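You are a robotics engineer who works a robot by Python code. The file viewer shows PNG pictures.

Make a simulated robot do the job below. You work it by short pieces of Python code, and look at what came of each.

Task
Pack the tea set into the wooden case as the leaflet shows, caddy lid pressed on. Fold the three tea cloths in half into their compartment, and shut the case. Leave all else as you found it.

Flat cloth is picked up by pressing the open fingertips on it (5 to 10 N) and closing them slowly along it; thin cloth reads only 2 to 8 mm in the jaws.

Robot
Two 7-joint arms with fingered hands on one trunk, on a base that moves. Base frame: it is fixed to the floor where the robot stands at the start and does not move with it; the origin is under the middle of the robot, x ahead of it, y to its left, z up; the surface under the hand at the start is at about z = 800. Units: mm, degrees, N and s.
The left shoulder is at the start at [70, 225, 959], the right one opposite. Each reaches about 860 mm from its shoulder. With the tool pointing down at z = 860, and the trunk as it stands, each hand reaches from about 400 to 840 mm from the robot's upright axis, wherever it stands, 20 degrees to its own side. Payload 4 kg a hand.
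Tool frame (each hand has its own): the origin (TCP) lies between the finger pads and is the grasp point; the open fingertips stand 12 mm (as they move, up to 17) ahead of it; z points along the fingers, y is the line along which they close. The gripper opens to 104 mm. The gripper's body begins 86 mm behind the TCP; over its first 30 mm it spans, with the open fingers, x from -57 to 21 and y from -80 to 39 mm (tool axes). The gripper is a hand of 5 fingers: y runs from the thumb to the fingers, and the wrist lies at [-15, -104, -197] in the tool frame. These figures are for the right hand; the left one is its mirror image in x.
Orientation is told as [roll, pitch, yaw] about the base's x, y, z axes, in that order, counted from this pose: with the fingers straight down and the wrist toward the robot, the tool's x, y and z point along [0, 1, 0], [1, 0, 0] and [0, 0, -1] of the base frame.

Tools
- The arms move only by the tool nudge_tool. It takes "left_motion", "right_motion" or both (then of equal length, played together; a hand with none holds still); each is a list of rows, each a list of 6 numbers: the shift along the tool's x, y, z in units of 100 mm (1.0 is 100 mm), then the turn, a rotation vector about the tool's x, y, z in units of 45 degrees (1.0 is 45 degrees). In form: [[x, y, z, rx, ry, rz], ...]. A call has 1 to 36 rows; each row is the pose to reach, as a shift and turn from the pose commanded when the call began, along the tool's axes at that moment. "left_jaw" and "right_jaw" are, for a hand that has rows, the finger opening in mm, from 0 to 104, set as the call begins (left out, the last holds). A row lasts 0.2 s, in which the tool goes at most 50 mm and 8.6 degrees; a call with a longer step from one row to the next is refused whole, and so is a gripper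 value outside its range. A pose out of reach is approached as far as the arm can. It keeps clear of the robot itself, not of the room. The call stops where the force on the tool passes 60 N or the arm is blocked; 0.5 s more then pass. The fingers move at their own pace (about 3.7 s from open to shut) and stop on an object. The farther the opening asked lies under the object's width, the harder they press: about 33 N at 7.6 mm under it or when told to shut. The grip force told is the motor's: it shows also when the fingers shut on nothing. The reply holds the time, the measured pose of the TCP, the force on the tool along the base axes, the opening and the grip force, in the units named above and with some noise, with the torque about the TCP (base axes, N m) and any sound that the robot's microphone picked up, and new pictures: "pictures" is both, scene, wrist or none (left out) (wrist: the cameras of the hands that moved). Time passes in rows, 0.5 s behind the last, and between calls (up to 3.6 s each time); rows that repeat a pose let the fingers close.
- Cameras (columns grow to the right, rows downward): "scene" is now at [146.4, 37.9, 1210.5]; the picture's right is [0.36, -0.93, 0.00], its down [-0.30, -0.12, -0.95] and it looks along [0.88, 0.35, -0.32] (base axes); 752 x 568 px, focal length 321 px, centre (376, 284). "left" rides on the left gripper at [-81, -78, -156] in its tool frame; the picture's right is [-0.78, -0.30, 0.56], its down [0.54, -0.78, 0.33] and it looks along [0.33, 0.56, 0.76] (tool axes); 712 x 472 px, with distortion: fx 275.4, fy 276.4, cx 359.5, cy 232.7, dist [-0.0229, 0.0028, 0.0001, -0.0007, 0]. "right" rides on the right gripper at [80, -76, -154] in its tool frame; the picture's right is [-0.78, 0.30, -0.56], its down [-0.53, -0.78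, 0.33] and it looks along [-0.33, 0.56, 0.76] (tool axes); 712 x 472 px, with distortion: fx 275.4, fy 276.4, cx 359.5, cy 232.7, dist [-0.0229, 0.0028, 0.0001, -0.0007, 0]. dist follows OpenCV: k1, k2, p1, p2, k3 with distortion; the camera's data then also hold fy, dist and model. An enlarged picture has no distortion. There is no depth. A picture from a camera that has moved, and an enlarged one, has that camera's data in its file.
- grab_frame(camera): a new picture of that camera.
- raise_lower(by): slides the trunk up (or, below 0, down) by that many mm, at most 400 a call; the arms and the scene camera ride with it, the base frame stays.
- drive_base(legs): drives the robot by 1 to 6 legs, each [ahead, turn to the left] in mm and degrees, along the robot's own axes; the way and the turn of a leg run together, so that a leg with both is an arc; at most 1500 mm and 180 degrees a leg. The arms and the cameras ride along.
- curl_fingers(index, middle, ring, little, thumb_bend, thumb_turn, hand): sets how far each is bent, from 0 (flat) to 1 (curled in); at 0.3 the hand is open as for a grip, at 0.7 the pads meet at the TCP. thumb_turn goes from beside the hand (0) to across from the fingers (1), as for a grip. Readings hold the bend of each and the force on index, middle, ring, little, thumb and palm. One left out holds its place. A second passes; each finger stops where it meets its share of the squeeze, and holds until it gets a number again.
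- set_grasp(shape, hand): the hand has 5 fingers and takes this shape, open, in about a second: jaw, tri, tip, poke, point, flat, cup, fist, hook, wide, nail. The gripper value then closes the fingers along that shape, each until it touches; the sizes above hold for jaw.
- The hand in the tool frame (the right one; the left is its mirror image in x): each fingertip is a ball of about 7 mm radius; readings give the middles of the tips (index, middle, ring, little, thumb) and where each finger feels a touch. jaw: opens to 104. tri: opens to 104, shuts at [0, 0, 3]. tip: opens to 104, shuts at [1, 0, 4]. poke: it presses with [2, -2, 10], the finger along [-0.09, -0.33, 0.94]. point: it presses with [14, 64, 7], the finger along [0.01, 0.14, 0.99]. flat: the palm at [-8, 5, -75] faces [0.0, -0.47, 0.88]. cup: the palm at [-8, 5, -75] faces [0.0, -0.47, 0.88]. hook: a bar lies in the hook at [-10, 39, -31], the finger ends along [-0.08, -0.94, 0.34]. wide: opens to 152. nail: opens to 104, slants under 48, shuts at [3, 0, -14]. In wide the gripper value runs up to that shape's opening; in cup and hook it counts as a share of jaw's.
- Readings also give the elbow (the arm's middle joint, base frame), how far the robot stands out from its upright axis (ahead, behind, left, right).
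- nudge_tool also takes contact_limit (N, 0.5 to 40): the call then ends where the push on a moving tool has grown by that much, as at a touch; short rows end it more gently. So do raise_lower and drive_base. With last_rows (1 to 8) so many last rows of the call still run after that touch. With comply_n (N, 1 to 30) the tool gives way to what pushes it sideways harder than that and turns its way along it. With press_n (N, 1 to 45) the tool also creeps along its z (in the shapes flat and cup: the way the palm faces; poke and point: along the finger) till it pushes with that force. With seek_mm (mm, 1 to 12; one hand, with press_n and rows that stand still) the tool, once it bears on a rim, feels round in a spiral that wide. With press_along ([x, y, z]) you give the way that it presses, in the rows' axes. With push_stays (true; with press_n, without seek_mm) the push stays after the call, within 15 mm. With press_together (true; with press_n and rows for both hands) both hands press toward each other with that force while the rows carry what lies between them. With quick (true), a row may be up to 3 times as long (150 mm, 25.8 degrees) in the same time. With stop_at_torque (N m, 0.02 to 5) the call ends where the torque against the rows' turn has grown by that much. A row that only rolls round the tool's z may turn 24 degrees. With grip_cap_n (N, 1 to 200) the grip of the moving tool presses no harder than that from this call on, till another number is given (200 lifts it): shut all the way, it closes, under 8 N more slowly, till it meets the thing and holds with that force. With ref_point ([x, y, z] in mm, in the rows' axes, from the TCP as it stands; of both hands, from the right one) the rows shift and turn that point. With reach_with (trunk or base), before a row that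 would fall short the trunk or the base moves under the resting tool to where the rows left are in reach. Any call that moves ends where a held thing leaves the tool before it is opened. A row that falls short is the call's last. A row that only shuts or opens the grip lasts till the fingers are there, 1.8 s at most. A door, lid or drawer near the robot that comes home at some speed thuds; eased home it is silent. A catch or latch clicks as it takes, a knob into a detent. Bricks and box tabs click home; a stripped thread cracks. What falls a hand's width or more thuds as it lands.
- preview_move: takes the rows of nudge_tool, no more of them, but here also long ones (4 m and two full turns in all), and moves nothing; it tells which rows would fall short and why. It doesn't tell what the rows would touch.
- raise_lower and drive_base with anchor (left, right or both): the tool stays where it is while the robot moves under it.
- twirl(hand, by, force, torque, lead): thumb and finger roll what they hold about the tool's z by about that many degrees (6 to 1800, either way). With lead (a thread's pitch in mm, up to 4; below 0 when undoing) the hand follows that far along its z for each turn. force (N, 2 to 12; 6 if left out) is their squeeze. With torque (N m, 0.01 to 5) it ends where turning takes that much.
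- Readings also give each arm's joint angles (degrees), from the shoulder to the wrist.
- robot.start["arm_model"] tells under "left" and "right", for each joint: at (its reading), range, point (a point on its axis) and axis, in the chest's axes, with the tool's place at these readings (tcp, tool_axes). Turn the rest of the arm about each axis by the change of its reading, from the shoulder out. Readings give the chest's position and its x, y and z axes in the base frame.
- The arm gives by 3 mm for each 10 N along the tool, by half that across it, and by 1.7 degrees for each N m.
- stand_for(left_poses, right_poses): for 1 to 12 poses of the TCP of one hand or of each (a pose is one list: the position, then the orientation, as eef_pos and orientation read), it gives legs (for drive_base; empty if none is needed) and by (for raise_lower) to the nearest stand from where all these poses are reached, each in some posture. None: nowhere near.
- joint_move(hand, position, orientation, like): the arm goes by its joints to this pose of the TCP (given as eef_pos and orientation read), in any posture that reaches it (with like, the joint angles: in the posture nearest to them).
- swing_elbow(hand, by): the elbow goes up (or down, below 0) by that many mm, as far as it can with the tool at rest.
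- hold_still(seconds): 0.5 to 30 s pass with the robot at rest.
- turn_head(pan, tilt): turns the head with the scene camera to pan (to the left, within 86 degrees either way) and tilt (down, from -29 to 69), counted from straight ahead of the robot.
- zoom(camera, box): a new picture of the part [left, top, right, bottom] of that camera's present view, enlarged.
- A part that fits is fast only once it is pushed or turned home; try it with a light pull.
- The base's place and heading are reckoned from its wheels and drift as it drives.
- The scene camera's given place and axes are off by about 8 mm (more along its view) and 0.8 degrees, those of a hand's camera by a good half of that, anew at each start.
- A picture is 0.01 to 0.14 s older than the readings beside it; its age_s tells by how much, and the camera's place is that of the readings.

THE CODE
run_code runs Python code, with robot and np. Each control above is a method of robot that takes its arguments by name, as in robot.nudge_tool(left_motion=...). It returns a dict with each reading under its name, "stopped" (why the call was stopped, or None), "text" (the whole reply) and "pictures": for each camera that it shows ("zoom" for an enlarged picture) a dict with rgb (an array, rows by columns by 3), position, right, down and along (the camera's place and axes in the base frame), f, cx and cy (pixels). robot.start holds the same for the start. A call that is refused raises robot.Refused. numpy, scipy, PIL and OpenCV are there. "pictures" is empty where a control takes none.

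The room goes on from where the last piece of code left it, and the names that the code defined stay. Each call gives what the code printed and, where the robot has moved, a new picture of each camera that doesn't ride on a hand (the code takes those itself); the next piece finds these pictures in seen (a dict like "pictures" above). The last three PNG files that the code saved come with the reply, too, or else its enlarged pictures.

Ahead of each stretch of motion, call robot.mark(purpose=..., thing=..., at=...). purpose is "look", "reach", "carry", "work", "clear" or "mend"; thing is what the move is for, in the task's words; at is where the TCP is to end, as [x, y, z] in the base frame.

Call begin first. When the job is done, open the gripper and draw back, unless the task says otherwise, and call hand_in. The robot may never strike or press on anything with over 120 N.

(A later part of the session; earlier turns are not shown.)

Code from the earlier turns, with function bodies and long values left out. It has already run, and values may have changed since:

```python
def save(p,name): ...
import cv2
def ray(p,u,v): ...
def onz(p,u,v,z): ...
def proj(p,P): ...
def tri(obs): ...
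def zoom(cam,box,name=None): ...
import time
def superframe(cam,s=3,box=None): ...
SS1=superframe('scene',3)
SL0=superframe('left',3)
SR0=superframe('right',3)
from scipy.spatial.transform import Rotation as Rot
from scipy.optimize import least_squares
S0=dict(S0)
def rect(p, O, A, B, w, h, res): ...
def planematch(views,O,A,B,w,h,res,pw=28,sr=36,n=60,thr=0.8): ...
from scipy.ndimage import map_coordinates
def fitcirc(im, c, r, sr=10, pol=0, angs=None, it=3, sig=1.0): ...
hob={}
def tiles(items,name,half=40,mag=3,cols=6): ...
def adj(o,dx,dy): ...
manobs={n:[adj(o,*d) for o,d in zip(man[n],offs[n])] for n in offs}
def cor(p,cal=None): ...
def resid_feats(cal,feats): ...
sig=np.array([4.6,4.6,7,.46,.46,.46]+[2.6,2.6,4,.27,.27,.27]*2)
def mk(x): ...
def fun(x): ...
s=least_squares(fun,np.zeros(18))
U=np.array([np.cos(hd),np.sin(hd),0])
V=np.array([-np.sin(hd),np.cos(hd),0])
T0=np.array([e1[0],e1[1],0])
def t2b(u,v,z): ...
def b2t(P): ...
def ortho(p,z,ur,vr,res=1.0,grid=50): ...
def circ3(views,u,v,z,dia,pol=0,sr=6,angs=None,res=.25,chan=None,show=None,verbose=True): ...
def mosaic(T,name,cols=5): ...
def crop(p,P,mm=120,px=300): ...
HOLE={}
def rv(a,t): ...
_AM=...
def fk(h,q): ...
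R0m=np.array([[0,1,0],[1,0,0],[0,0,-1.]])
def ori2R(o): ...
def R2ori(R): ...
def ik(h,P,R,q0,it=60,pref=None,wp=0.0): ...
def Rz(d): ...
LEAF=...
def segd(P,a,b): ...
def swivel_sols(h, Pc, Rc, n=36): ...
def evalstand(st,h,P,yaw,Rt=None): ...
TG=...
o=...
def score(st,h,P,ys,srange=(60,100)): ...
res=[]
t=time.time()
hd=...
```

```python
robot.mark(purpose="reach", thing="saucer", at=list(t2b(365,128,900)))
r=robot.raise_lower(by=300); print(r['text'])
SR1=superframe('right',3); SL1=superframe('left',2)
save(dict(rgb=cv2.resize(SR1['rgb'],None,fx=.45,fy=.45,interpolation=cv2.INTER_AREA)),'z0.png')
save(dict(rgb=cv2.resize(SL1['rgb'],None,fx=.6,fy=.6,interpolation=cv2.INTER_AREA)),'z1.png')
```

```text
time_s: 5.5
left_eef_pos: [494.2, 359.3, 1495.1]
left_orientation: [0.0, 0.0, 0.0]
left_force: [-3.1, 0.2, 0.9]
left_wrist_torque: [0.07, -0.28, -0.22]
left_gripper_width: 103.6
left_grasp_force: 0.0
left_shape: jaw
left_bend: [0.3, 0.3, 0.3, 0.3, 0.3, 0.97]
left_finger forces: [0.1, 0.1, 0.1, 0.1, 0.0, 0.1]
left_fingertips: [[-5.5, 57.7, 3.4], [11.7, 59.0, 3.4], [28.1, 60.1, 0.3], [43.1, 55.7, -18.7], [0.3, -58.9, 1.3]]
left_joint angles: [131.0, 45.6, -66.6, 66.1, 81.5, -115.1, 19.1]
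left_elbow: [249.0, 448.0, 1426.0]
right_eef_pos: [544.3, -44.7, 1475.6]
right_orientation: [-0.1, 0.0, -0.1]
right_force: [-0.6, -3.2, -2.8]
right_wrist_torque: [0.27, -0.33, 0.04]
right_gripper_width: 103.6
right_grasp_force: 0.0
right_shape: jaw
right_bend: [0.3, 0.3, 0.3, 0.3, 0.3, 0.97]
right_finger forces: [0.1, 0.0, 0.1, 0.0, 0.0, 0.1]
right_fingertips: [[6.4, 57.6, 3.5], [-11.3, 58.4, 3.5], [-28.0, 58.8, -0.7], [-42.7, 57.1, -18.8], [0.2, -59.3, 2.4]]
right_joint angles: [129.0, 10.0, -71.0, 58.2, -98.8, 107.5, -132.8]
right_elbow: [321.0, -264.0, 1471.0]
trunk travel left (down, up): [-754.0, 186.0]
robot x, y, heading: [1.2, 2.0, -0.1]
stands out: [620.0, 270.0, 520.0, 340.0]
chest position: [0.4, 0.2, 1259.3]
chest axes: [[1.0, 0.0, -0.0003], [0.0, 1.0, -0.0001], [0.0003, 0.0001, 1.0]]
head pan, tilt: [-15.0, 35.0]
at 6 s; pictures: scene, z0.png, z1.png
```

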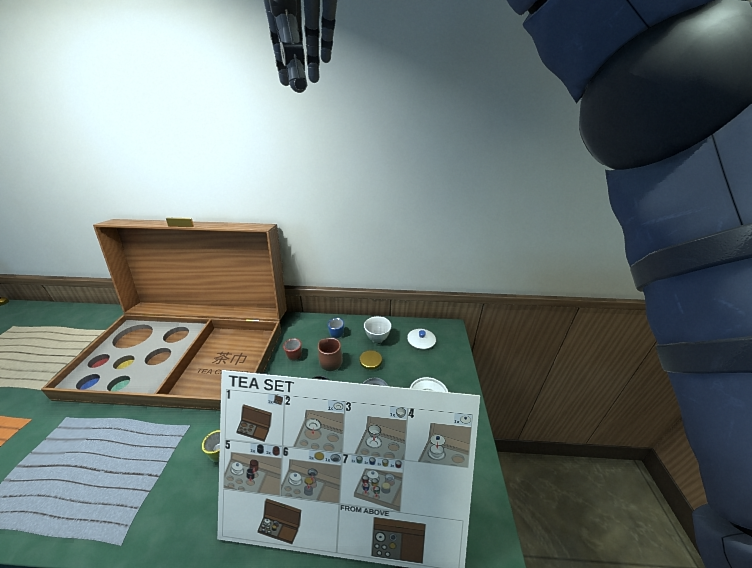

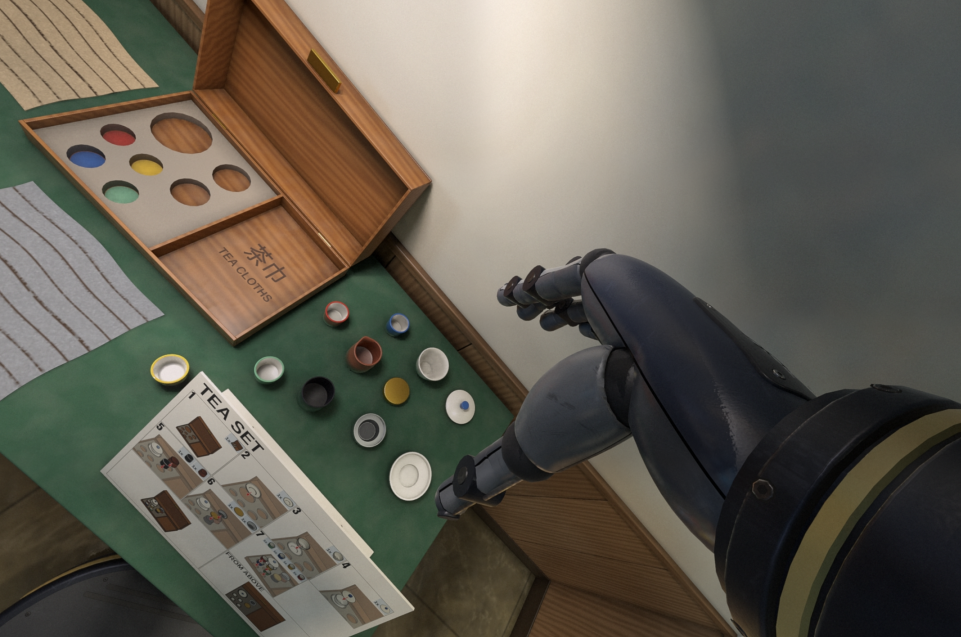

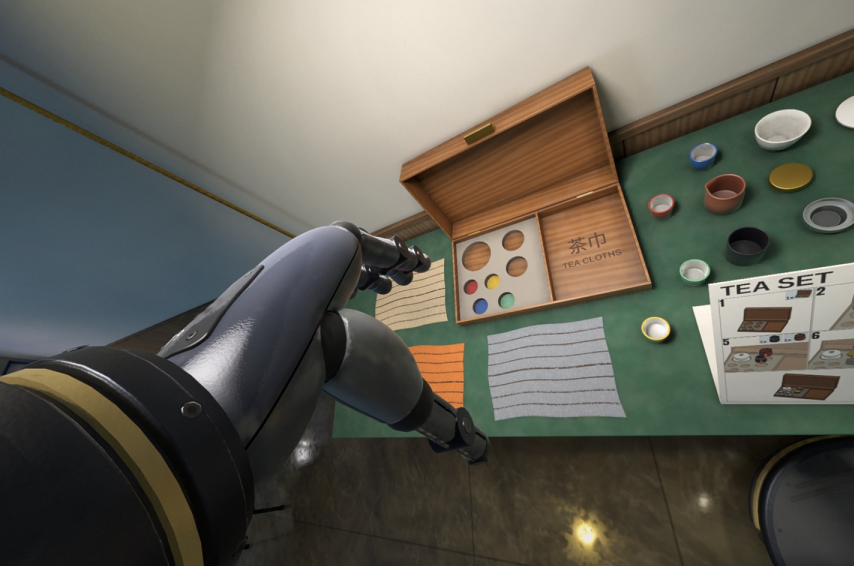

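```python
SS2=superframe('scene',3,[0,200,540,568])
SL1=superframe('left',3,[300,60,712,472])
def holeobs(p,names=None,pred=None,sr=5):
    # p raw view; returns {name:(p,u,v)}
    c=cor(p) if pred is None else pred; out={}
    for n,(u,v,z) in HOLE.items():
        if names and n not in names: continue
        dia=HD[n];res=.4;h=dia/2+12;N=int(2*h/res);O=t2b(u+h,v+h,z)
        uv=proj(c,t2b(u,v,z))[0]
        if not(0<uv[0]<p['rgb'].shape[1] and 0<uv[1]<p['rgb'].shape[0]): continue
        im=rect(c,O,-V,-U,N,N,res)
        cc,r,e,fr=fitcirc(im,(N/2-.5,N/2-.5),dia/2/res,sr=sr/res,pol=1,sig=1.5)
        P=O-(cc[0]+.5)*res*V-(cc[1]+.5)*res*U
        if fr>.6 and abs(2*r*res-dia)<2.5: out[n]=(p,*proj(c,P)[0])
    return out
HD=dict(big=99.6,pit=67.7,cad=62.8,yel=48.3,grn=48.3,red=48.3,blu=48.3)
HOLE['blu']=np.array([341.7,979.8,819.1])
for p in (SS2,SR1,SL1):
    o=holeobs(p); print(p['cam'],{n:(b2t(onz(cor(p),u,v,819.1))-HOLE[n])[:2].round(1).tolist() for n,(_,u,v) in o.items()})
    for n in o: hob.setdefault(n,[]).append(o[n])
TLc,BLc,BRc=t2b(204.6,516.5,1059.5),np.array([419.1,183.6,799]),t2b(31.8,102.2,799)
A=(BRc-BLc)/np.linalg.norm(BRc-BLc);B=(BLc-TLc);B-=A*(A@B);B/=np.linalg.norm(B)
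raw=[SS1,SR0,SL0,SS2,SR1,SL1]; cv_=[cor(p) for p in raw]; back={id(c):p for c,p in zip(cv_,raw)}
ob1b,_=planematch(cv_,TLc-15*A-15*B,A,B,920,680,0.5,n=45,sr=12)
ob1b=[[(back[id(p)],u,v) for p,u,v in f] for f in ob1b]
cv2_=[cv_[i] for i in (2,1,4,5)]
ob2b,_=planematch(cv2_,t2b(490,770,801.7),-V,-U,360,240,0.5,n=15,sr=12)
ob2b=[[(back[id(p)],u,v) for p,u,v in f] for f in ob2b]
feats=ob1b+ob2b+list(hob.values())+list(manobs.values())
print(len(ob1b),len(ob2b))
# each view gets a small own pose error too
vid=[SS2,SR1,SL1]
def fun2(x):
    cal=mk(x[:18]); sv=[p['position'].copy() for p in vid]
    for k,p in enumerate(vid): p['position']=p['position']+x[18+3*k:21+3*k]
    r,_=resid_feats(cal,feats); r=r/0.5
    for p,s_ in zip(vid,sv): p['position']=s_
    return np.r_[np.sign(r)*np.sqrt(np.log1p(r*r)),x[:18]/sig,x[18:]/0.4]
s2=least_squares(fun2,np.r_[s.x,np.zeros(9)],max_nfev=15)
np.set_printoptions(precision=2)
print(mk(s2.x[:18]),s2.x[18:]);print(np.sqrt(np.diag(np.linalg.inv(s2.jac.T@s2.jac)))[:18])
r,Xs=resid_feats(mk(s2.x[:18]),feats); print(np.median(np.abs(r)),np.percentile(np.abs(r),90))
np.set_printoptions(precision=1)
for n,f in list(hob.items())+list(manobs.items()): print(n,b2t(resid_feats(mk(s2.x[:18]),[f])[1][0]))
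```

```text
scene {'big': [-1.2, -0.7], 'pit': [-1.4, -0.8], 'cad': [-1.4, -0.8], 'yel': [-1.4, -0.7], 'grn': [-1.2, -0.6], 'red': [-1.7, -1.2], 'blu': [-1.5, 8.9]}
right {'big': [-0.2, 0.3], 'pit': [-0.5, 0.1], 'cad': [-0.6, 0.2], 'yel': [-0.7, 0.2], 'grn': [-0.6, 0.2], 'red': [-0.9, -0.1], 'blu': [-0.9, 10.0]}
left {'big': [-0.2, -0.5], 'pit': [-0.6, -0.5], 'cad': [-0.6, -0.5], 'yel': [-0.7, -0.8], 'grn': [-0.7, -0.7], 'red': [-1.0, -1.1], 'blu': [-0.8, 8.9]}
40 14
{'scene': array([-4.13,  0.62, -0.76,  0.56,  0.85,  0.15]), 'left': array([-0.31, -2.11, -5.41, -0.07, -0.03, -0.41]), 'right': array([-5.45,  0.99, -9.89, -0.05, -0.04,  0.34])} [ 0.3  -0.34  0.52 -0.01 -0.12 -0.29  0.09  0.12 -0.1 ]
[1.27 1.8  1.29 0.05 0.13 0.09 1.35 1.29 1.77 0.09 0.07 0.12 1.73 1.24 1.53 0.1  0.07 0.11]
0.2478828947118643 0.6488380384416019
big [505.7 990.1 820.1]
pit [520.2 868.1 820.1]
cad [434.2 867.8 820.2]
yel [407.8 945.6 820.3]
grn [341.1 909.6 819.9]
red [ 407.6 1015.8  820.2]
blu [340.9 990.  819.6]
clothFR [257.1 685.9 797.3]
clothNR [ 34.8 684.9 796.1]
clothFL [257.9 985.3 797.5]
leafBL [ 53.1 522.8 800. ]
at 6 s; pictures: 114_zoom.png, 115_zoom.png, 116_zoom.png
```

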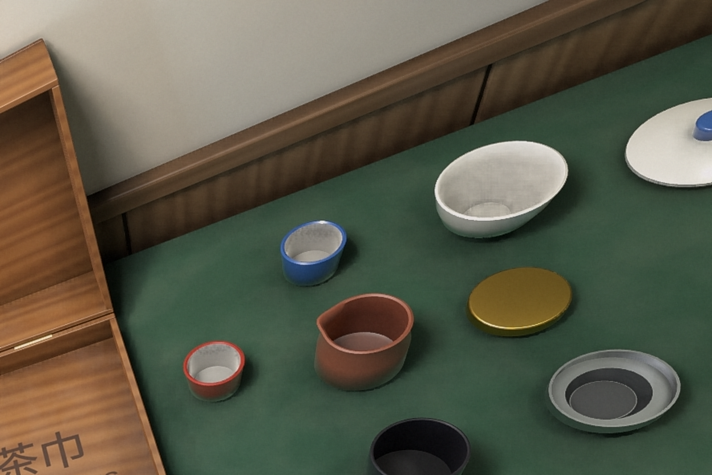

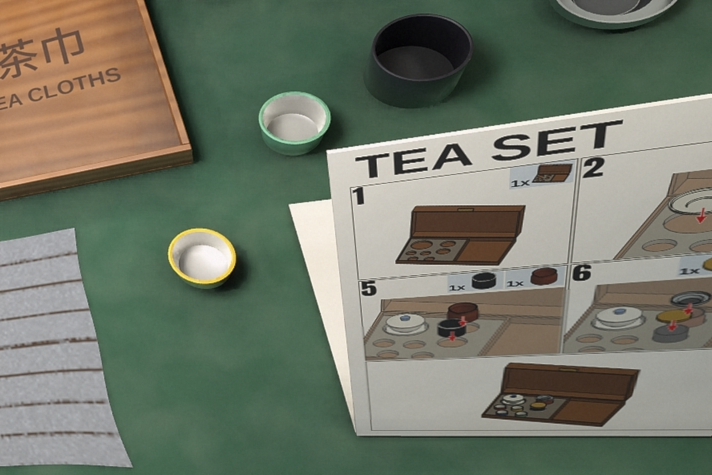

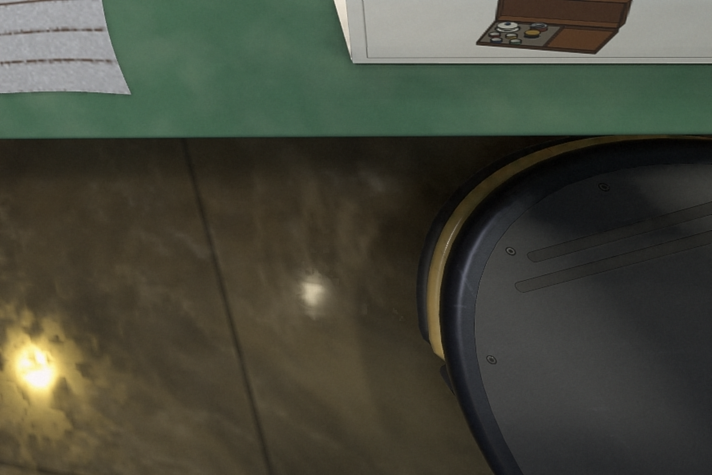

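```python
CAL=mk(s2.x[:18])
for n,f in hob.items(): HOLE[n]=b2t(resid_feats(CAL,[f])[1][0]); HOLE[n][2]=820.1
cS0,cS1,cL0,cR0,cS2,cR1,cL1=[cor(p) for p in (S0,SS1,SL0,SR0,SS2,SR1,SL1)]
H_,W_=SL1['rgb'].shape[:2]
print([onz(cL1,W_,H_,z) for z in (200,300,800)],[onz(cR1,u,1416,z) for z in (250,) for u in (0,200,400)])
Q=dict(saucer=(365,128,805),glid=(560,142,808),bowl=(560,272,825),strainer=(362,268,808),gold=(475,288,803),caddy=(338,402,830))
T=[crop(c,t2b(*q),130,250) for c in (cR1,cS2,cL1) for q in Q.values()]
mosaic(T,'z0.png',6)
```

```text
[array([  7.5, 107.5, 200. ]), array([ 35.5, 119.1, 300. ]), array([175.7, 176.7, 800. ])] [array([ 71.3, 215.9, 250. ]), array([ 98.4,  71.3, 250. ]), array([130.2, -99.2, 250. ])]
at 6 s; pictures: z0.png
```

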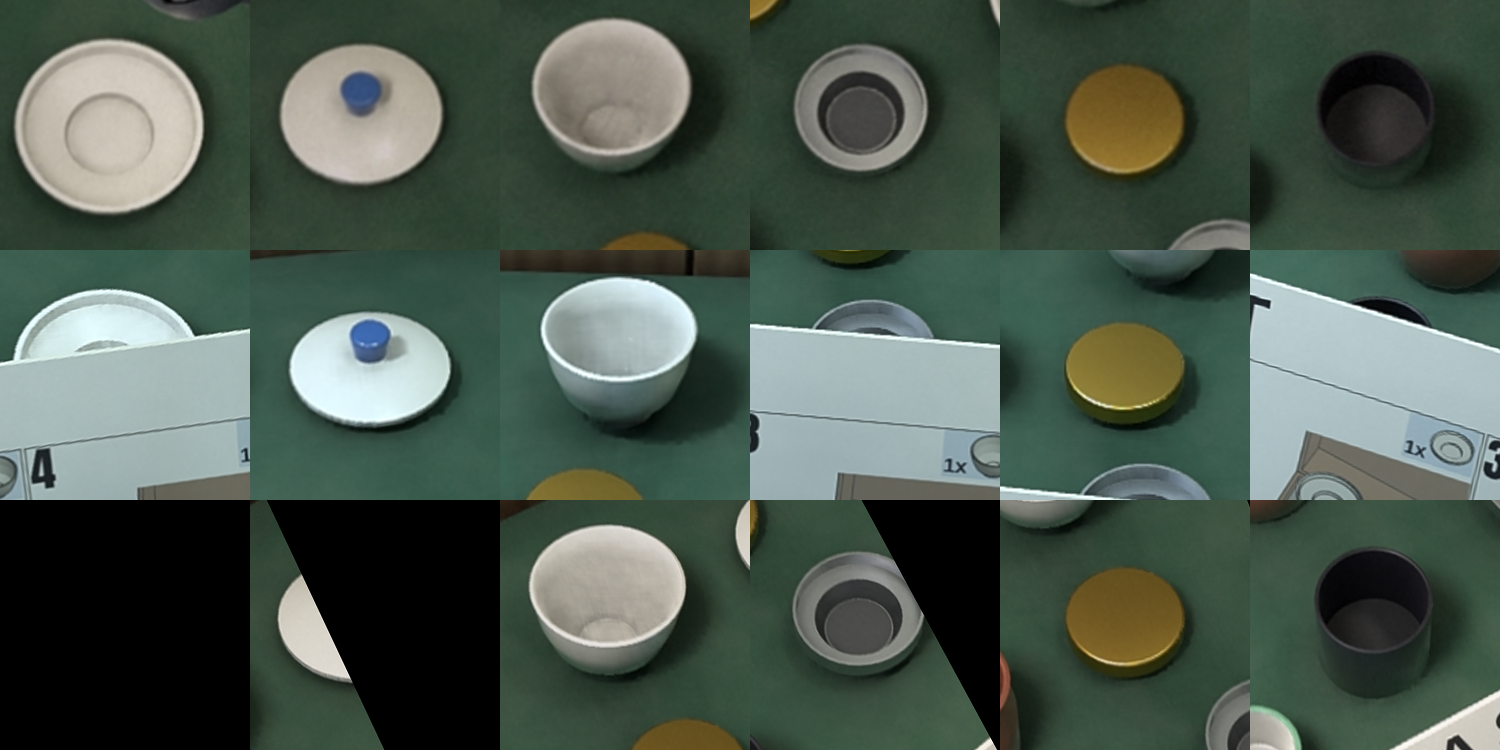

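```python
def edgepts(p,C,r,sr,pol,angs,chan=None,nrm=None):
    # C base-frame centre; horizontal circle; returns uv of best edge, weights
    th=np.radians(angs);rr=r+np.arange(-sr,sr+1e-6,.1)
    d=np.outer(np.cos(th),U)+np.outer(np.sin(th),V)
    P=C+d[:,None,:]*rr[None,:,None]
    uv=proj(p,P.reshape(-1,3)).reshape(len(th),len(rr),2)
    x0,y0=np.maximum(np.floor(uv.reshape(-1,2).min(0))-8,0).astype(int);x1,y1=np.ceil(uv.reshape(-1,2).max(0)+8).astype(int)
    im=p['rgb'][y0:y1,x0:x1].astype(np.float32)
    if im.size==0: return np.zeros((0,2)),np.zeros(0)
    im=cv2.GaussianBlur(im,(0,0),.8)
    v=np.stack([map_coordinates(im[...,k],[uv[...,1]-.5-y0,uv[...,0]-.5-x0],order=3,mode='nearest') for k in range(3)],-1)
    g=np.gradient(v,axis=1)
    g=np.linalg.norm(g,axis=2) if pol==0 else pol*(g.mean(2) if chan is None else g@np.array(chan,float))
    k=g.argmax(1);w=g.max(1);e=uv[np.arange(len(th)),k]
    ok=(k>0)&(k<len(rr)-1)&(w>.3*np.median(w))&(e[:,0]>2)&(e[:,1]>2)&(e[:,0]<p['rgb'].shape[1]-2)&(e[:,1]<p['rgb'].shape[0]-2)
    return e[ok],w[ok]
def rimfit(views,u,v,z,dia,pol=-1,sr=4,far=False,chan=None,fixz=False,fixd=False,show=None,name='',angs=None,mm=None):
    x=np.array([u,v,z,dia/2.]);x0=x.copy()
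    for it in range(4):
        E=[]
        for p in views:
            a=np.arange(0,360,3.) if angs is None else np.array(angs,float)
            if far:
                d=x[:3]-b2t(p['position']);a0=np.degrees(np.arctan2(d[1],d[0]));a=a0+np.arange(-far,far+1,3.)
            e,w=edgepts(p,t2b(*x[:3]),x[3],sr,pol,a,chan)
            D=((e[:,0:1]-p['cx'])/p['f'])*p['right']+((e[:,1:2]-p['cy'])/p['f'])*p['down']+p['along']
            E.append((b2t(p['position']),np.c_[D@U,D@V,D[:,2]]))
        def f(x):
            o=[]
            for c,D in E:
                P=c+D*((x[2]-c[2])/D[:,2:3]);o.append(np.hypot(P[:,0]-x[0],P[:,1]-x[1])-x[3])
            return np.r_[np.concatenate(o),(x[2]-x0[2])*(100 if fixz else 1e-3),(x[3]-x0[3])*(100 if fixd else 1e-3)]
        s=least_squares(f,x,loss='cauchy',f_scale=.4);x=s.x;sr=max(1.2,sr*.6)
        if fixz: x[2]=x0[2]
        if fixd: x[3]=x0[3]
    e=np.abs(s.fun[:-2])
    print(name,'c',x[:3],'dia %.1f'%(2*x[3]),'med %.2f in %.2f n %d'%(np.median(e),(e<.6).mean(),len(e)))
    if show is not None:
        for p in views:
            h=(mm or 2*x[3]+24)/2;N=200;res=2*h/N;im=rect(p,t2b(x[0]+h,x[1]+h,x[2]),-V,-U,N,N,res).copy()
            for a in np.radians(np.arange(0,360,10)): cv2.circle(im,(int(round(N/2-.5+x[3]/res*np.cos(a))),int(round(N/2-.5+x[3]/res*np.sin(a)))),0,(255,0,255),1)
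            show.append(im)
    return np.r_[x[:3],2*x[3]]
OB={};sh=[]
OB['saucer']=rimfit([cR1,cR0,cS2],363,133,810,96,sr=6,show=sh,name='saucer')
OB['glid']=rimfit([cR1,cS2,cL1],566,142,801,84,sr=6,show=sh,name='glid')
OB['knob']=rimfit([cR1,cS2],566,142,827,20,pol=1,chan=(1,0,-1),far=80,sr=5,show=None,name='knob')
OB['bowl']=rimfit([cR1,cS2,cL1],572,272,846,80,sr=8,far=100,show=sh,name='bowl')
OB['strainer']=rimfit([cR1,cR0,cL1],364,270,815,68,sr=5,far=110,show=sh,name='strainer')
OB['gold']=rimfit([cR0,cS2,cL1],472,286,807,61,sr=4,far=95,chan=(1,0,0),show=sh,name='gold')
OB['caddy']=rimfit([cR1,cR0,cL1],336,402,855,59,sr=5,pol=1,far=95,chan=(0,1,0),show=sh,name='caddy')
OB['pitcher']=rimfit([cR1,cS2,cL1,cR0,cL0],464,398,862,60,sr=3,chan=(1,0,0),name='pitcher')
for n,g,ch in (('green',(310,495),(0,1,0)),('red',(484,507),(1,0,0)),('blue',(581,401),(0,0,1)),('yellow',(204,590),(1,1,-1))):
    OB[n]=rimfit([cR1,cL1,cR0,cL0]+([cS2] if n in('red','blue') else []),*g,838,49,sr=3,far=95,chan=ch,name=n)
mosaic(sh,'z0.png',6)
```

```text
saucer c [373.8 130.3 797.3] dia 98.9 med 0.11 in 0.84 n 209
glid c [573.1 142.5 802.4] dia 84.8 med 0.21 in 0.93 n 272
knob c [572.9 142.6 825.6] dia 20.1 med 0.10 in 1.00 n 108
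bowl c [572.3 275.3 846.7] dia 81.0 med 0.17 in 0.86 n 201
strainer c [370.6 271.4 808.7] dia 66.0 med 0.27 in 0.82 n 154
gold c [475.3 287.8 810.5] dia 60.9 med 0.18 in 0.92 n 188
caddy c [339.7 402.  856.9] dia 56.3 med 0.13 in 0.93 n 178
pitcher c [465.3 398.4 862.2] dia 60.0 med 0.20 in 0.85 n 521
green c [309.7 493.5 838.2] dia 49.4 med 0.10 in 1.00 n 256
red c [485.4 507.5 837.3] dia 49.8 med 0.20 in 0.94 n 320
blue c [581.3 402.  837.6] dia 49.5 med 0.20 in 0.95 n 302
yellow c [202.3 589.3 838.4] dia 49.4 med 0.10 in 1.00 n 246
at 6 s; pictures: z0.png
```

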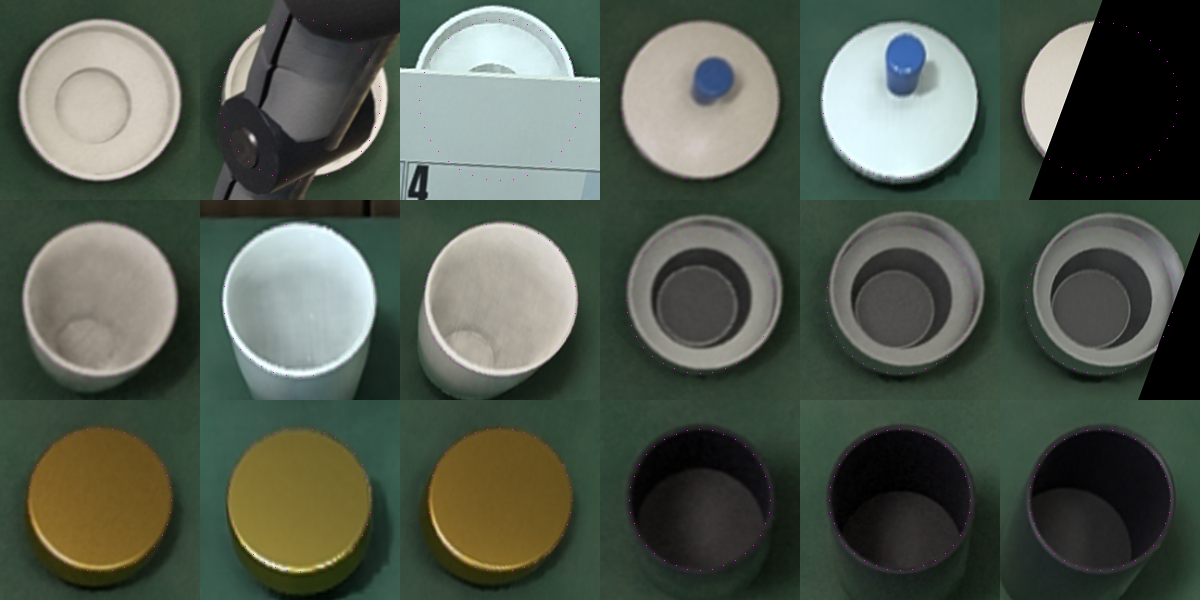

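```python
sh=[]
for z in (808,812,816):
    P=b2t(onz(cR1,*proj(cR1,t2b(373.8,130.3,797.3))[0],z))
    o=rimfit([cR1,cS2],P[0],P[1],z,97,sr=2.5,far=75,name='saucer')
OB['saucer']=rimfit([cR1,cS2],*o,sr=1.5,far=95,show=sh,name='saucer')
P=b2t(onz(cR1,*proj(cR1,t2b(373.8-3.5,130.3+4.5,797.3))[0],803)); w=rimfit([cR1],P[0],P[1],803,45,sr=2.5,pol=1,fixz=True,name='well',show=sh)
P=b2t(onz(cR1,*proj(cR1,t2b(373,269,808.7))[0],818))
OB['strainer']=rimfit([cR1,cR0,cL1,cS2],P[0],P[1],818,69,sr=2.5,far=85,show=sh,name='strainer')
u,v=OB['strainer'][:2]
rimfit([cR1,cR0,cL1],u,v,808,44,sr=2.5,pol=1,name='str inner top')
rimfit([cR1,cR0,cL1],u,v,797,35,sr=2.5,pol=-1,far=80,name='str bottom')
OB['caddy']=rimfit([cR1,cR0,cL1,cS2],339.7,402,857,60,sr=1.5,pol=1,far=85,chan=(-1,1,0),show=sh,name='caddy')
mosaic(sh,'z0.png',6)
T=[crop(cS2,t2b(*q),100,330) for q in ((573,142.5,810),(572,275,820),(475,288,803),(465,398,830))]
mosaic(T,'z1.png',4)
```

```text
saucer c [368.8 136.2 814. ] dia 97.5 med 0.11 in 1.00 n 100
saucer c [368.8 136.2 814. ] dia 97.5 med 0.10 in 0.99 n 100
saucer c [368.8 136.2 814. ] dia 97.5 med 0.11 in 1.00 n 100
saucer c [368.8 136.2 814.2] dia 97.2 med 0.19 in 0.98 n 118
well c [368.6 136.4 803. ] dia 47.1 med 0.10 in 1.00 n 101
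strainer c [372.  270.4 816. ] dia 68.8 med 0.10 in 0.90 n 201
str inner top c [371.2 270.9 808.9] dia 45.5 med 0.10 in 0.99 n 360
str bottom c [372.  270.3 795. ] dia 36.9 med 0.10 in 1.00 n 162
caddy c [340.2 401.6 855.2] dia 60.6 med 0.20 in 0.99 n 207
at 6 s; pictures: z0.png, z1.png
```

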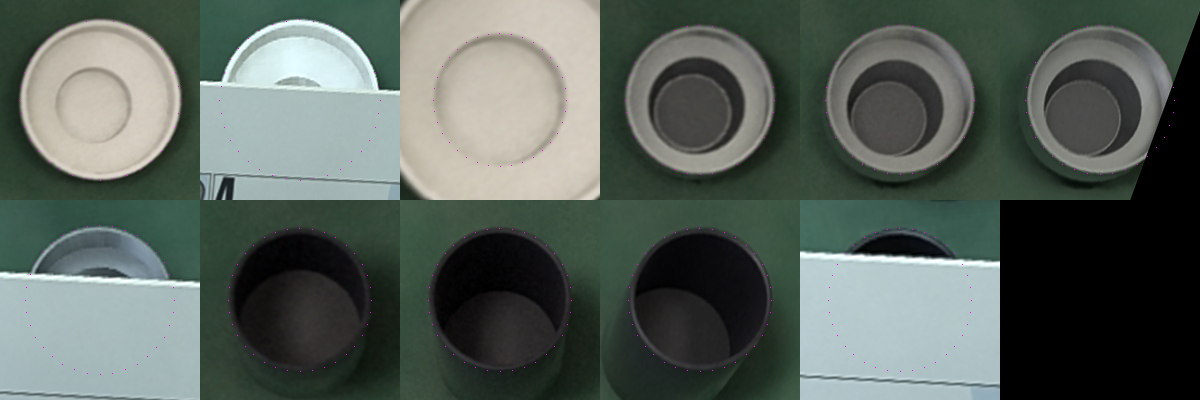

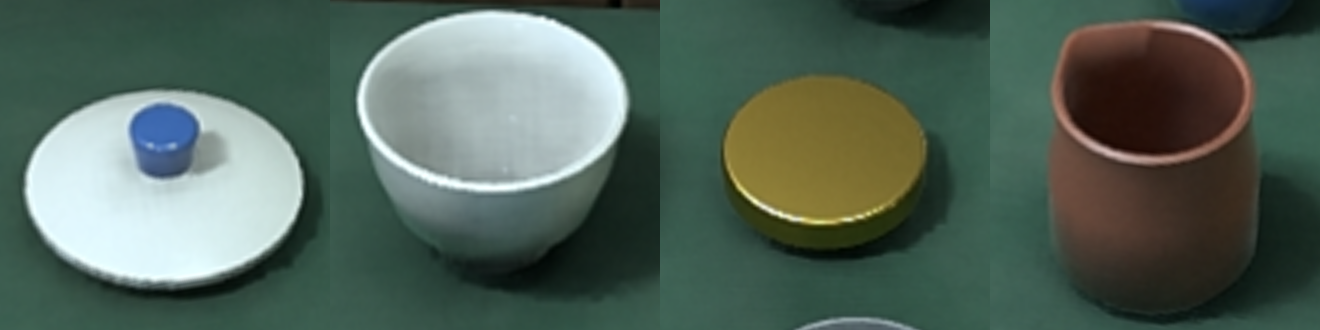

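```python
OB['saucer']=np.array([368.8,136.2,814,97.2]);OB['strainer']=np.array([371.8,270.5,816.5,68.8]);OB['caddy']=np.array([340,401.8,856.5,60.4])
ZT=794.5
print('room corner',b2t(onz(cS2,655*3,(452-200)*3,0)))
HDT=np.degrees(hd if False else np.arctan2(U[1],U[0])); print(HDT)
def legs_to(r,u,v,h,back=False):
    x,y,th=r['robot x, y, heading'];G=t2b(u,v,0);d=G[:2]-[x,y]
    a=np.degrees(np.arctan2(d[1],d[0]))+(180 if back else 0);w=lambda a:(a+180)%360-180
    return [[0,float(w(a-th))],[float(np.linalg.norm(d))*(-1 if back else 1),0],[0,float(w(h+HDT-a))]]
lg=legs_to(robot.start,-160,495,-57);print(lg)
robot.mark(purpose="reach", thing="saucer", at=list(t2b(369,136,900)))
r=robot.drive_base(legs=lg); print(r['text'])
```

```text
room corner [  733.6 -1016.9     0. ]
-19.451177566889505
[[0, 47.45541397269085], [306.56812520389343, 0], [0, -123.80659153958034]]
time_s: 15.1
left_eef_pos: [665.7, -178.6, 1495.8]
left_orientation: [0.0, 0.0, -77.5]
left_force: [-0.9, 0.7, 0.5]
left_wrist_torque: [-0.07, -0.38, 0.04]
left_gripper_width: 103.6
left_grasp_force: 0.1
left_shape: jaw
left_bend: [0.3, 0.3, 0.3, 0.3, 0.3, 0.97]
left_finger forces: [0.0, 0.1, 0.0, 0.1, 0.0, 0.0]
left_fingertips: [[-5.5, 57.7, 3.4], [11.7, 59.0, 3.4], [28.1, 60.1, 0.3], [43.1, 55.7, -18.7], [0.3, -58.9, 1.3]]
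left_joint angles: [131.0, 45.5, -66.4, 65.8, 81.3, -115.2, 19.0]
left_elbow: [698.0, 79.0, 1426.0]
right_eef_pos: [281.8, -314.7, 1476.7]
right_orientation: [-0.1, -0.1, -77.6]
right_force: [-0.2, 0.9, -0.8]
right_wrist_torque: [-0.17, 0.17, -0.05]
right_gripper_width: 103.6
right_grasp_force: 0.1
right_shape: jaw
right_bend: [0.3, 0.3, 0.3, 0.3, 0.3, 0.97]
right_finger forces: [0.0, 0.1, 0.0, 0.1, 0.0, 0.0]
right_fingertips: [[6.4, 57.6, 3.5], [-11.3, 58.4, 3.5], [-28.0, 58.8, -0.7], [-42.7, 57.1, -18.8], [0.2, -59.3, 2.4]]
right_joint angles: [129.2, 10.0, -71.1, 58.1, -98.8, 107.5, -132.9]
right_elbow: [20.0, -144.0, 1472.0]
trunk travel left (down, up): [-754.0, 186.0]
robot x, y, heading: [209.8, 226.9, -77.9]
stands out: [620.0, 270.0, 520.0, 340.0]
chest position: [208.0, 225.8, 1259.3]
chest axes: [[0.2164, -0.9763, -0.0001], [0.9763, 0.2164, -0.0005], [0.0005, 0.0, 1.0]]
head pan, tilt: [-15.0, 35.0]
at 15 s; pictures: scene
```

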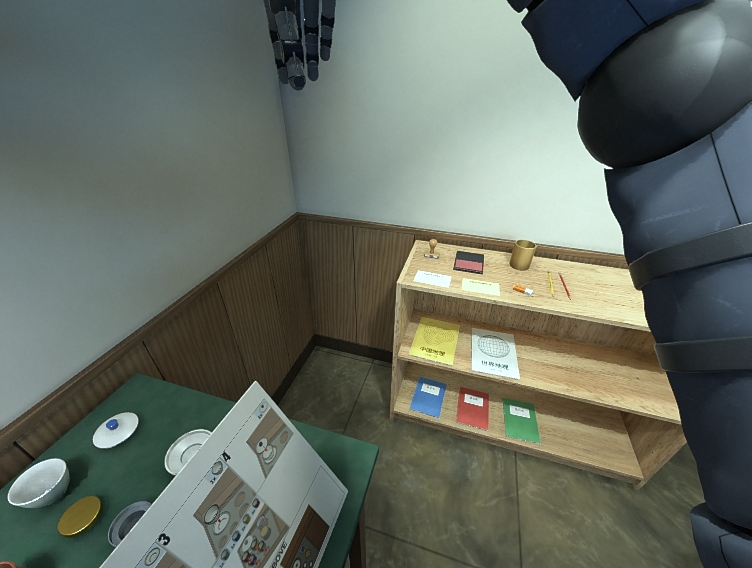

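```python
FR0=(T0.copy(),U.copy(),V.copy())
r=robot.turn_head(pan=62,tilt=48); ST=r
SS3=superframe('scene',3); SL2=superframe('left',3)
cS3,cL2=cor(SS3),cor(SL2)
save(dict(rgb=cv2.resize(SL2['rgb'],None,fx=.4,fy=.4,interpolation=cv2.INTER_AREA)),'z0.png')
save(dict(rgb=cv2.resize(SL2['rgb'],None,fx=.1,fy=.1,interpolation=cv2.INTER_AREA)),'z0s.png') if False else None
```

```text
at 17 s; pictures: scene, z0.png
```

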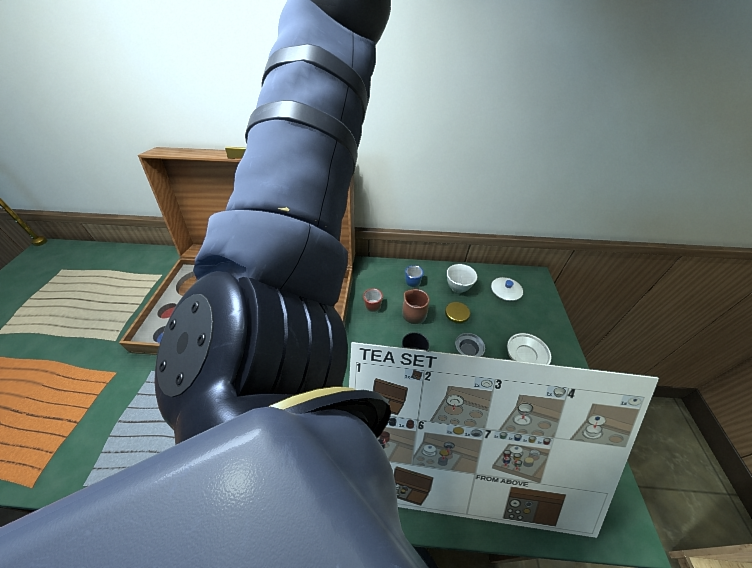

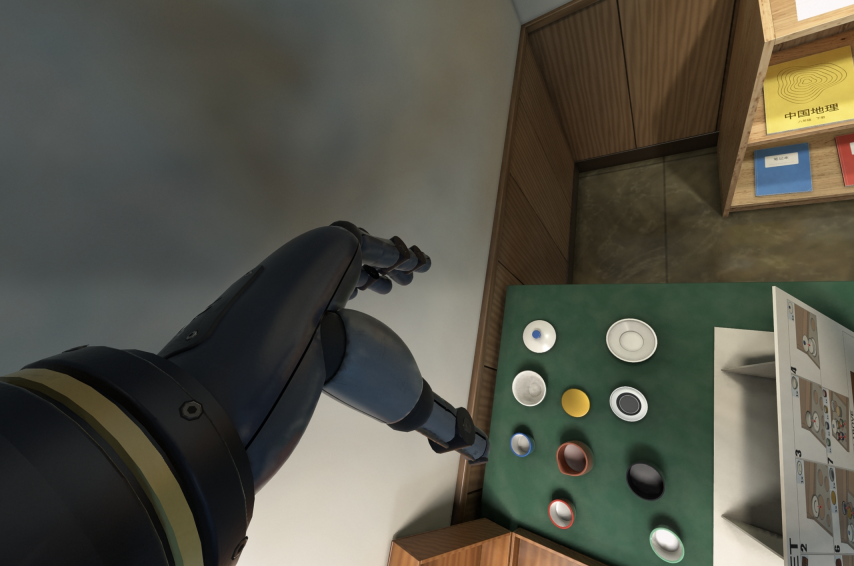

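```python
OB['gold']=np.array([475.3,287.8,810.0,61.0])
CH=dict(saucer=None,glid=None,bowl=None,strainer=None,gold=(1,0,0),pitcher=(1,0,0),red=(1,0,0),blue=(0,0,1),green=(0,1,0),yellow=(1,1,-1),caddy=(-1,1,0))
def locate(p,n,sr=5,far=100,guess=None,fixz=True,show=None):
    o=OB[n].copy()
    if guess is not None: o[:len(guess)]=guess
    return rimfit([p] if isinstance(p,dict) else p,*o,sr=sr,far=far,chan=CH[n],pol=1 if n=='caddy' else -1,fixz=fixz,fixd=False,name=n,show=show)
def rigid(Pm,Pt):
    # measured (current table coords) -> true table coords
    Pm=np.array(Pm)[:,:2];Pt=np.array(Pt)[:,:2];a=Pm-Pm.mean(0);b=Pt-Pt.mean(0)
    th=np.arctan2((b[:,0]*a[:,1]-b[:,1]*a[:,0]).sum(),(a*b).sum());R=Rz(np.degrees(th))[:2,:2]
    t=Pm.mean(0)-R@Pt.mean(0)
    return np.degrees(th),t,Pm-(Pt@R.T+t)
def setframe(th,t):
    global T0,U,V,HDT
    T0=T0+t[0]*U+t[1]*V;U=Rz(th)@U;V=Rz(th)@V;HDT=np.degrees(np.arctan2(U[1],U[0]))
pk=dict(saucer=((632,339),(529,348)),glid=((539,336),(507,288)),bowl=((529,386),(462,276)),gold=((575,402),(458,310)),red=((562,514),(372,296)))
for k,(c,sc) in enumerate(((cL2,2.5),(cS3,3))):
    Pm=[b2t(onz(c,pk[n][k][0]*sc,pk[n][k][1]*sc,OB[n][2])) for n in pk]
    print(rigid(Pm,[OB[n] for n in pk]))
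    if k==0: th0,t0,_=rigid(Pm,[OB[n] for n in pk])
setframe(th0,t0)
for c in (cL2,cS3):
    ns=['saucer','glid','bowl','gold','red','blue','pitcher','strainer']+(['green'] if c is cL2 else [])
    Pm=[locate(c,n) for n in ns]
    print(rigid(Pm,[OB[n] for n in ns]), np.mean([p[:2]-OB[n][:2] for p,n in zip(Pm,ns)],0))
```

```text
(np.float64(-1.0409251457779867), array([-11.1,  -5.8]), array([[-1.8, -0.3],
       [ 0.9,  1.2],
       [ 0.3, -3. ],
       [ 1.9,  0.9],
       [-1.2,  1.2]]))
(np.float64(-0.23209691163370744), array([ -6.3, -12.3]), array([[ 4.5, -0.5],
       [-1.5, -1.6],
       [-6.7, -0.7],
       [ 2.7, -0.1],
       [ 1.1,  2.8]]))
saucer c [369.4 138.2 814. ] dia 96.6 med 0.01 in 1.00 n 67
glid c [573.9 144.2 802.4] dia 84.6 med 0.01 in 1.00 n 67
bowl c [573.  277.3 846.7] dia 80.6 med 0.09 in 1.00 n 67
gold c [476.3 290.1 810. ] dia 60.1 med 0.09 in 1.00 n 67
red c [487.  509.8 837.3] dia 49.3 med 0.00 in 1.00 n 67
blue c [582.9 403.8 837.6] dia 49.2 med 0.10 in 1.00 n 67
pitcher c [466.4 400.2 862.2] dia 60.4 med 0.17 in 0.94 n 52
strainer c [372.6 272.7 816.5] dia 68.6 med 0.00 in 1.00 n 67
green c [310.9 495.8 838.2] dia 49.2 med 0.00 in 1.00 n 67
(np.float64(-0.1049067257411067), array([0.5, 2.9]), array([[-0.1, -0.2],
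       [ 0.1, -0.1],
       [-0.2,  0.1],
       [ 0. ,  0.3],
       [ 0.2,  0.3],
       [ 0.4,  0. ],
       [-0.1, -0.2],
       [-0.1, -0. ],
       [-0.2, -0. ]])) [1.1 2. ]
saucer c [368.6 136.2 814. ] dia 96.6 med 0.05 in 0.98 n 66
glid c [572.8 142.5 802.4] dia 84.7 med 0.00 in 1.00 n 67
bowl c [572.1 275.7 846.7] dia 80.3 med 0.10 in 0.99 n 67
gold c [475.  288.3 810. ] dia 60.5 med 0.10 in 0.99 n 67
red c [485.  508.6 837.3] dia 49.4 med 0.20 in 1.00 n 67
blue c [581.  402.8 837.6] dia 48.9 med 0.10 in 0.96 n 67
pitcher c [464.1 399.8 862.2] dia 60.3 med 0.09 in 0.95 n 55
strainer c [370.9 271.4 816.5] dia 68.3 med 0.09 in 1.00 n 67
(np.float64(0.02502173321696401), array([-0.3,  0.4]), array([[ 0.2, -0.6],
       [ 0.1, -0.7],
       [ 0.3, -0.3],
       [ 0.1, -0.1],
       [ 0.1,  0.4],
       [ 0.2,  0.1],
       [-0.6,  0.7],
       [-0.4,  0.3]])) [-0.5  0.6]
at 17 s; pictures: none, as the robot has not moved
```

```python
setframe(-0.05,np.array([0.5,1.8]))
from scipy.spatial.transform import Slerp
CMD={}
def meas(r,h): return np.array(r[h+'_eef_pos'],float),ori2R(r[h+'_orientation'])
def sync(r,hs=('left','right')):
    for h in hs: CMD[h]=meas(r,h)
sync(ST)
def TB(): return np.c_[U,V,[0,0,1.]]
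def Rt(yaw,pitch=0,roll=0): return TB()@Rz(yaw)@Rot.from_euler('xy',[roll,pitch],degrees=True).as_matrix()@R0m
def pose(u,v,z,yaw,pitch=0,roll=0): return (t2b(u,v,z),Rt(yaw,pitch,roll))
def tpose(PR): return np.r_[b2t(PR[0]),R2ori(TB().T@PR[1])]
def dense(wps,blend=60):
    # wps list of (P,R); corners rounded by quadratic blends
    Ps=[np.array(w[0],float) for w in wps];n=len(Ps)
    sl=Slerp(np.arange(n),Rot.from_matrix(np.array([w[1] for w in wps])))
    X=[np.r_[p,i] for i,p in enumerate(Ps)];out=[X[0]]
    bl=blend if hasattr(blend,'__len__') else [blend]*n
    for i in range(1,n-1):
        la,lb=np.linalg.norm(Ps[i]-Ps[i-1]),np.linalg.norm(Ps[i+1]-Ps[i])
        fa=min(.5 if i>1 else .7,bl[i]/max(la,1e-6));fb=min(.5 if i<n-2 else .7,bl[i]/max(lb,1e-6))
        a=X[i]+(X[i-1]-X[i])*fa;b=X[i]+(X[i+1]-X[i])*fb
        out+=list(np.linspace(out[-1],a,30)[1:]);out+=[(1-t)**2*a+2*t*(1-t)*X[i]+t*t*b for t in np.linspace(0,1,20)[1:]]
    out+=list(np.linspace(out[-1],X[-1],30)[1:]);out=np.array(out)
    return out,sl
def sample(wps,vmax=40,amax=7,blend=60,n=None,ease=(True,True)):
    X,sl=dense(wps,blend);Rs=sl(np.clip(X[:,3],0,len(wps)-1))
    da=np.degrees((Rs[1:]*Rs[:-1].inv()).magnitude());dp=np.linalg.norm(np.diff(X[:,:3],axis=0),axis=1)
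    c=np.r_[0,np.cumsum(np.maximum(dp/vmax,da/amax)+1e-9)];L=c[-1]
    a=[.35,.7] if ease[0] else [];b=[.7,.4,.15] if ease[1] else []
    if n is None:
        m=max(0,int(np.ceil(L-sum(a)-sum(b))));w=np.array(a+[1]*m+b)
        if m==0 and L<1.2: w=np.array([1,.6]) if L>.3 else np.array([1.])
    else:
        w=np.array(a+[1]*(n-len(a)-len(b))+b) if n>=len(a)+len(b) else np.ones(n)
    s=np.cumsum(w)/w.sum()*L
    Y=np.array([np.interp(s,c,X[:,k]) for k in range(4)]).T
    return [(y[:3],R) for y,R in zip(Y,sl(np.clip(Y[:,3],0,len(wps)-1)).as_matrix())]
def rows_of(h,ps):
    P0,R0_=CMD[h]
    return [list(np.r_[R0_.T@(P-P0)/100,np.degrees(Rot.from_matrix(R0_.T@R).as_rotvec())/45].round(5).astype(float)) for P,R in ps]
def brief(r,hs=('left',)):
    for h in hs:
        print(h[0].upper(),'tcp',tpose(meas(r,h)),'F',r[h+'_force'],'w',r[h+'_gripper_width'],'g',r[h+'_grasp_force'],'ff',r[h+'_finger forces'],'elb',b2t(r[h+'_elbow']).round(),'q',np.array(r[h+'_joint angles']).round())
    keep=[l for l in r['text'].split('\n') if not l.startswith(('left_','right_','time_s','trunk travel','robot x','stands out','chest ','head pan'))]
    print('t',r['time_s'],'stopped:',r['stopped'],keep if keep else '','chest z',r['chest position'][2])
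def play(plans,jaw=None,quiet=False,**kw):
    global ST
    a=dict(kw)
    for h,ps in plans.items():
        a[h+'_motion']=rows_of(h,ps)
        j=jaw.get(h) if isinstance(jaw,dict) else jaw
        if j is not None: a[h+'_jaw']=float(j)
    r=robot.nudge_tool(**a);ST=r
    for h,ps in plans.items():
        CMD[h]=ps[-1]
        if r['stopped'] or 'press_n' in kw or 'comply_n' in kw or np.linalg.norm(meas(r,h)[0]-ps[-1][0])>4: CMD[h]=meas(r,h)
    if not quiet: brief(r,list(plans))
    return r
def go(h,wps,vmax=40,amax=7,blend=60,ease=(True,True),hold=0,**kw):
    ps=sample([CMD[h]]+list(wps),vmax,amax,blend,ease=ease);ps+=[ps[-1]]*hold
    return play({h:ps},**kw)
def standof(r):
    c=b2t(r['chest position']);ax=TB().T@np.array(r['chest axes'][0]);return (c[0],c[1],np.degrees(np.arctan2(ax[1],ax[0])),c[2])
# obstacles (table frame)
def lidpts(ang=101):
    d=np.array([-np.cos(np.radians(ang)),0,np.sin(np.radians(ang))]);n=np.array([np.sin(np.radians(ang)),0,np.cos(np.radians(ang))]);H=np.array([575,0,840.]);o=[]
    for v in np.linspace(572,1058,25):
        for k in (0,30,60): o+=[H+277*d+k*n+[0,v,0]]
        for s in np.linspace(0,277,10): o+=[H+s*d+56*n+[0,v,0]]
    for v in (572,1058):
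        for s in np.linspace(0,277,15):
            for k in (0,30): o+=[H+s*d+k*n+[0,v,0]]
    for v in (790,815,845): o+=[H+300*d+8*n+[0,v,0]]
    return np.array(o)
LID=lidpts()
def handclear(h,PR,pts):
    sg=1 if h=='left' else -1
    q=(np.array([t2b(*p) for p in pts])-PR[0])@PR[1];q[:,0]*=sg
    box=np.linalg.norm(np.maximum(0,np.maximum(np.array([-24,-68,-129])-q,q-np.array([58,74,11]))),axis=1).min()
    return min(box,segd(q,np.array([15,-104,-197.]),np.array([15,-40,-110.]))-48,segd(q,np.array([-81,-78,-156.]),np.array([0,-80,-165.]))-35)
def check(h,ps,sw=(50,110),obst=None):
    st=standof(ST);pts=np.vstack([LEAF,LID]) if obst is None else obst;hc=[];ac={};dm=[]
    for P,R in ps:
        hc.append(handclear(h,(P,R),pts))
        Rb=Rz(st[2]);C=np.array([st[0],st[1],st[3]])
        o=swivel_sols(h,Rb.T@(b2t(P)-C),Rb.T@TB().T@R,n=18);dm.append(o[0]['d'] if o else 999)
        for x in o:
            if sw[0]<=x['s']<=sw[1]:
                S,E,W=[C+Rb@x[k] for k in 'SEW'];ac.setdefault(int(x['s']),[]).append(min(segd(pts,S,E)-65,segd(pts,E,W)-50))
    print('rows',len(ps),'hand clear %.0f (row %d)'%(min(hc),np.argmin(hc)),'arm by swivel',{k:round(min(v)) for k,v in sorted(ac.items())},'reach',round(min(dm)),round(max(dm)))
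def swivel_now(r,h):
    st=standof(r);Rb=Rz(st[2]);C=np.array([st[0],st[1],st[3]]);P,R=meas(r,h)
    o=swivel_sols(h,Rb.T@(b2t(P)-C),Rb.T@TB().T@R,n=120);x=min(o,key=lambda x:np.linalg.norm(x['q']-r[h+'_joint angles']))
    S,E,W=[C+Rb@x[k] for k in 'SEW'];return x['s'],round(min(segd(LEAF,S,E)-65,segd(LEAF,E,W)-50))
print(standof(ST),tpose(CMD['left']),swivel_now(ST,'left'))
u,v=OB['saucer'][:2]
ps=sample([CMD['left'],pose(u+25,v+30,1080,-80),pose(u,v,900,-80),pose(u,v,814,-80)]);check('left',ps)
print(robot.preview_move(left_motion=rows_of('left',ps))['text'])
```

```text
(np.float64(-159.32100063350842), np.float64(493.8550621346748), np.float64(-56.91852424923693), np.float64(1259.3)) [ 411.3  276.1 1495.9    0.     0.   -57. ] (np.float64(126.0), 180)
rows 21 hand clear 48 (row 16) arm by swivel {60: 114, 80: 84, 100: 46} reach 426 551
every row is in reach
left fingertips at the last pose, as now bent (base frame): [[560.0, -351.0, 811.0], [576.0, -355.0, 810.0], [593.0, -359.0, 814.0], [608.0, -359.0, 833.0], [587.0, -237.0, 812.0]]
at 17 s; pictures: scene
```

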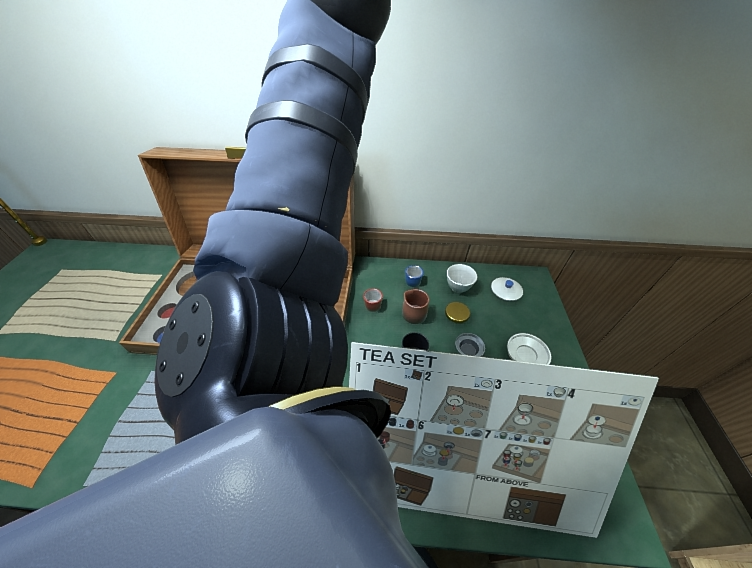

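```python
robot.mark(purpose="reach", thing="saucer", at=list(t2b(u,v,814)))
r=robot.set_grasp(shape='tri',hand='left'); print(r['left_fingertips'],r['left_bend'],r['left_gripper_width'])
r=go('left',[pose(u+15,v+20,1040,-80)],vmax=45); print(swivel_now(r,'left'))
```

```text
[[-9.1, 58.2, 2.9], [10.0, 59.4, 3.7], [25.9, -7.1, -49.6], [37.5, -9.0, -55.2], [0.3, -58.9, 1.3]] [0.31, 0.3, 0.92, 0.92, 0.3, 0.97] 102.0
L tcp [ 383.1  156.3 1040.7   -0.1    0.2  -80.1] F [-0.5, -0.8, -0.2] w 102.0 g 0.1 ff [0.0, 0.0, 0.1, 0.0, 0.0, 0.0] elb [ 397.  571. 1242.] q [ 85.  63. -86. 103.  75. -54.  21.]
t 21.9 stopped: None ["left joints allow a turn about the tool's z of: [170.0, -170.0]"] chest z 1256.7
(np.float64(90.0), 133)
at 22 s; pictures: scene
```

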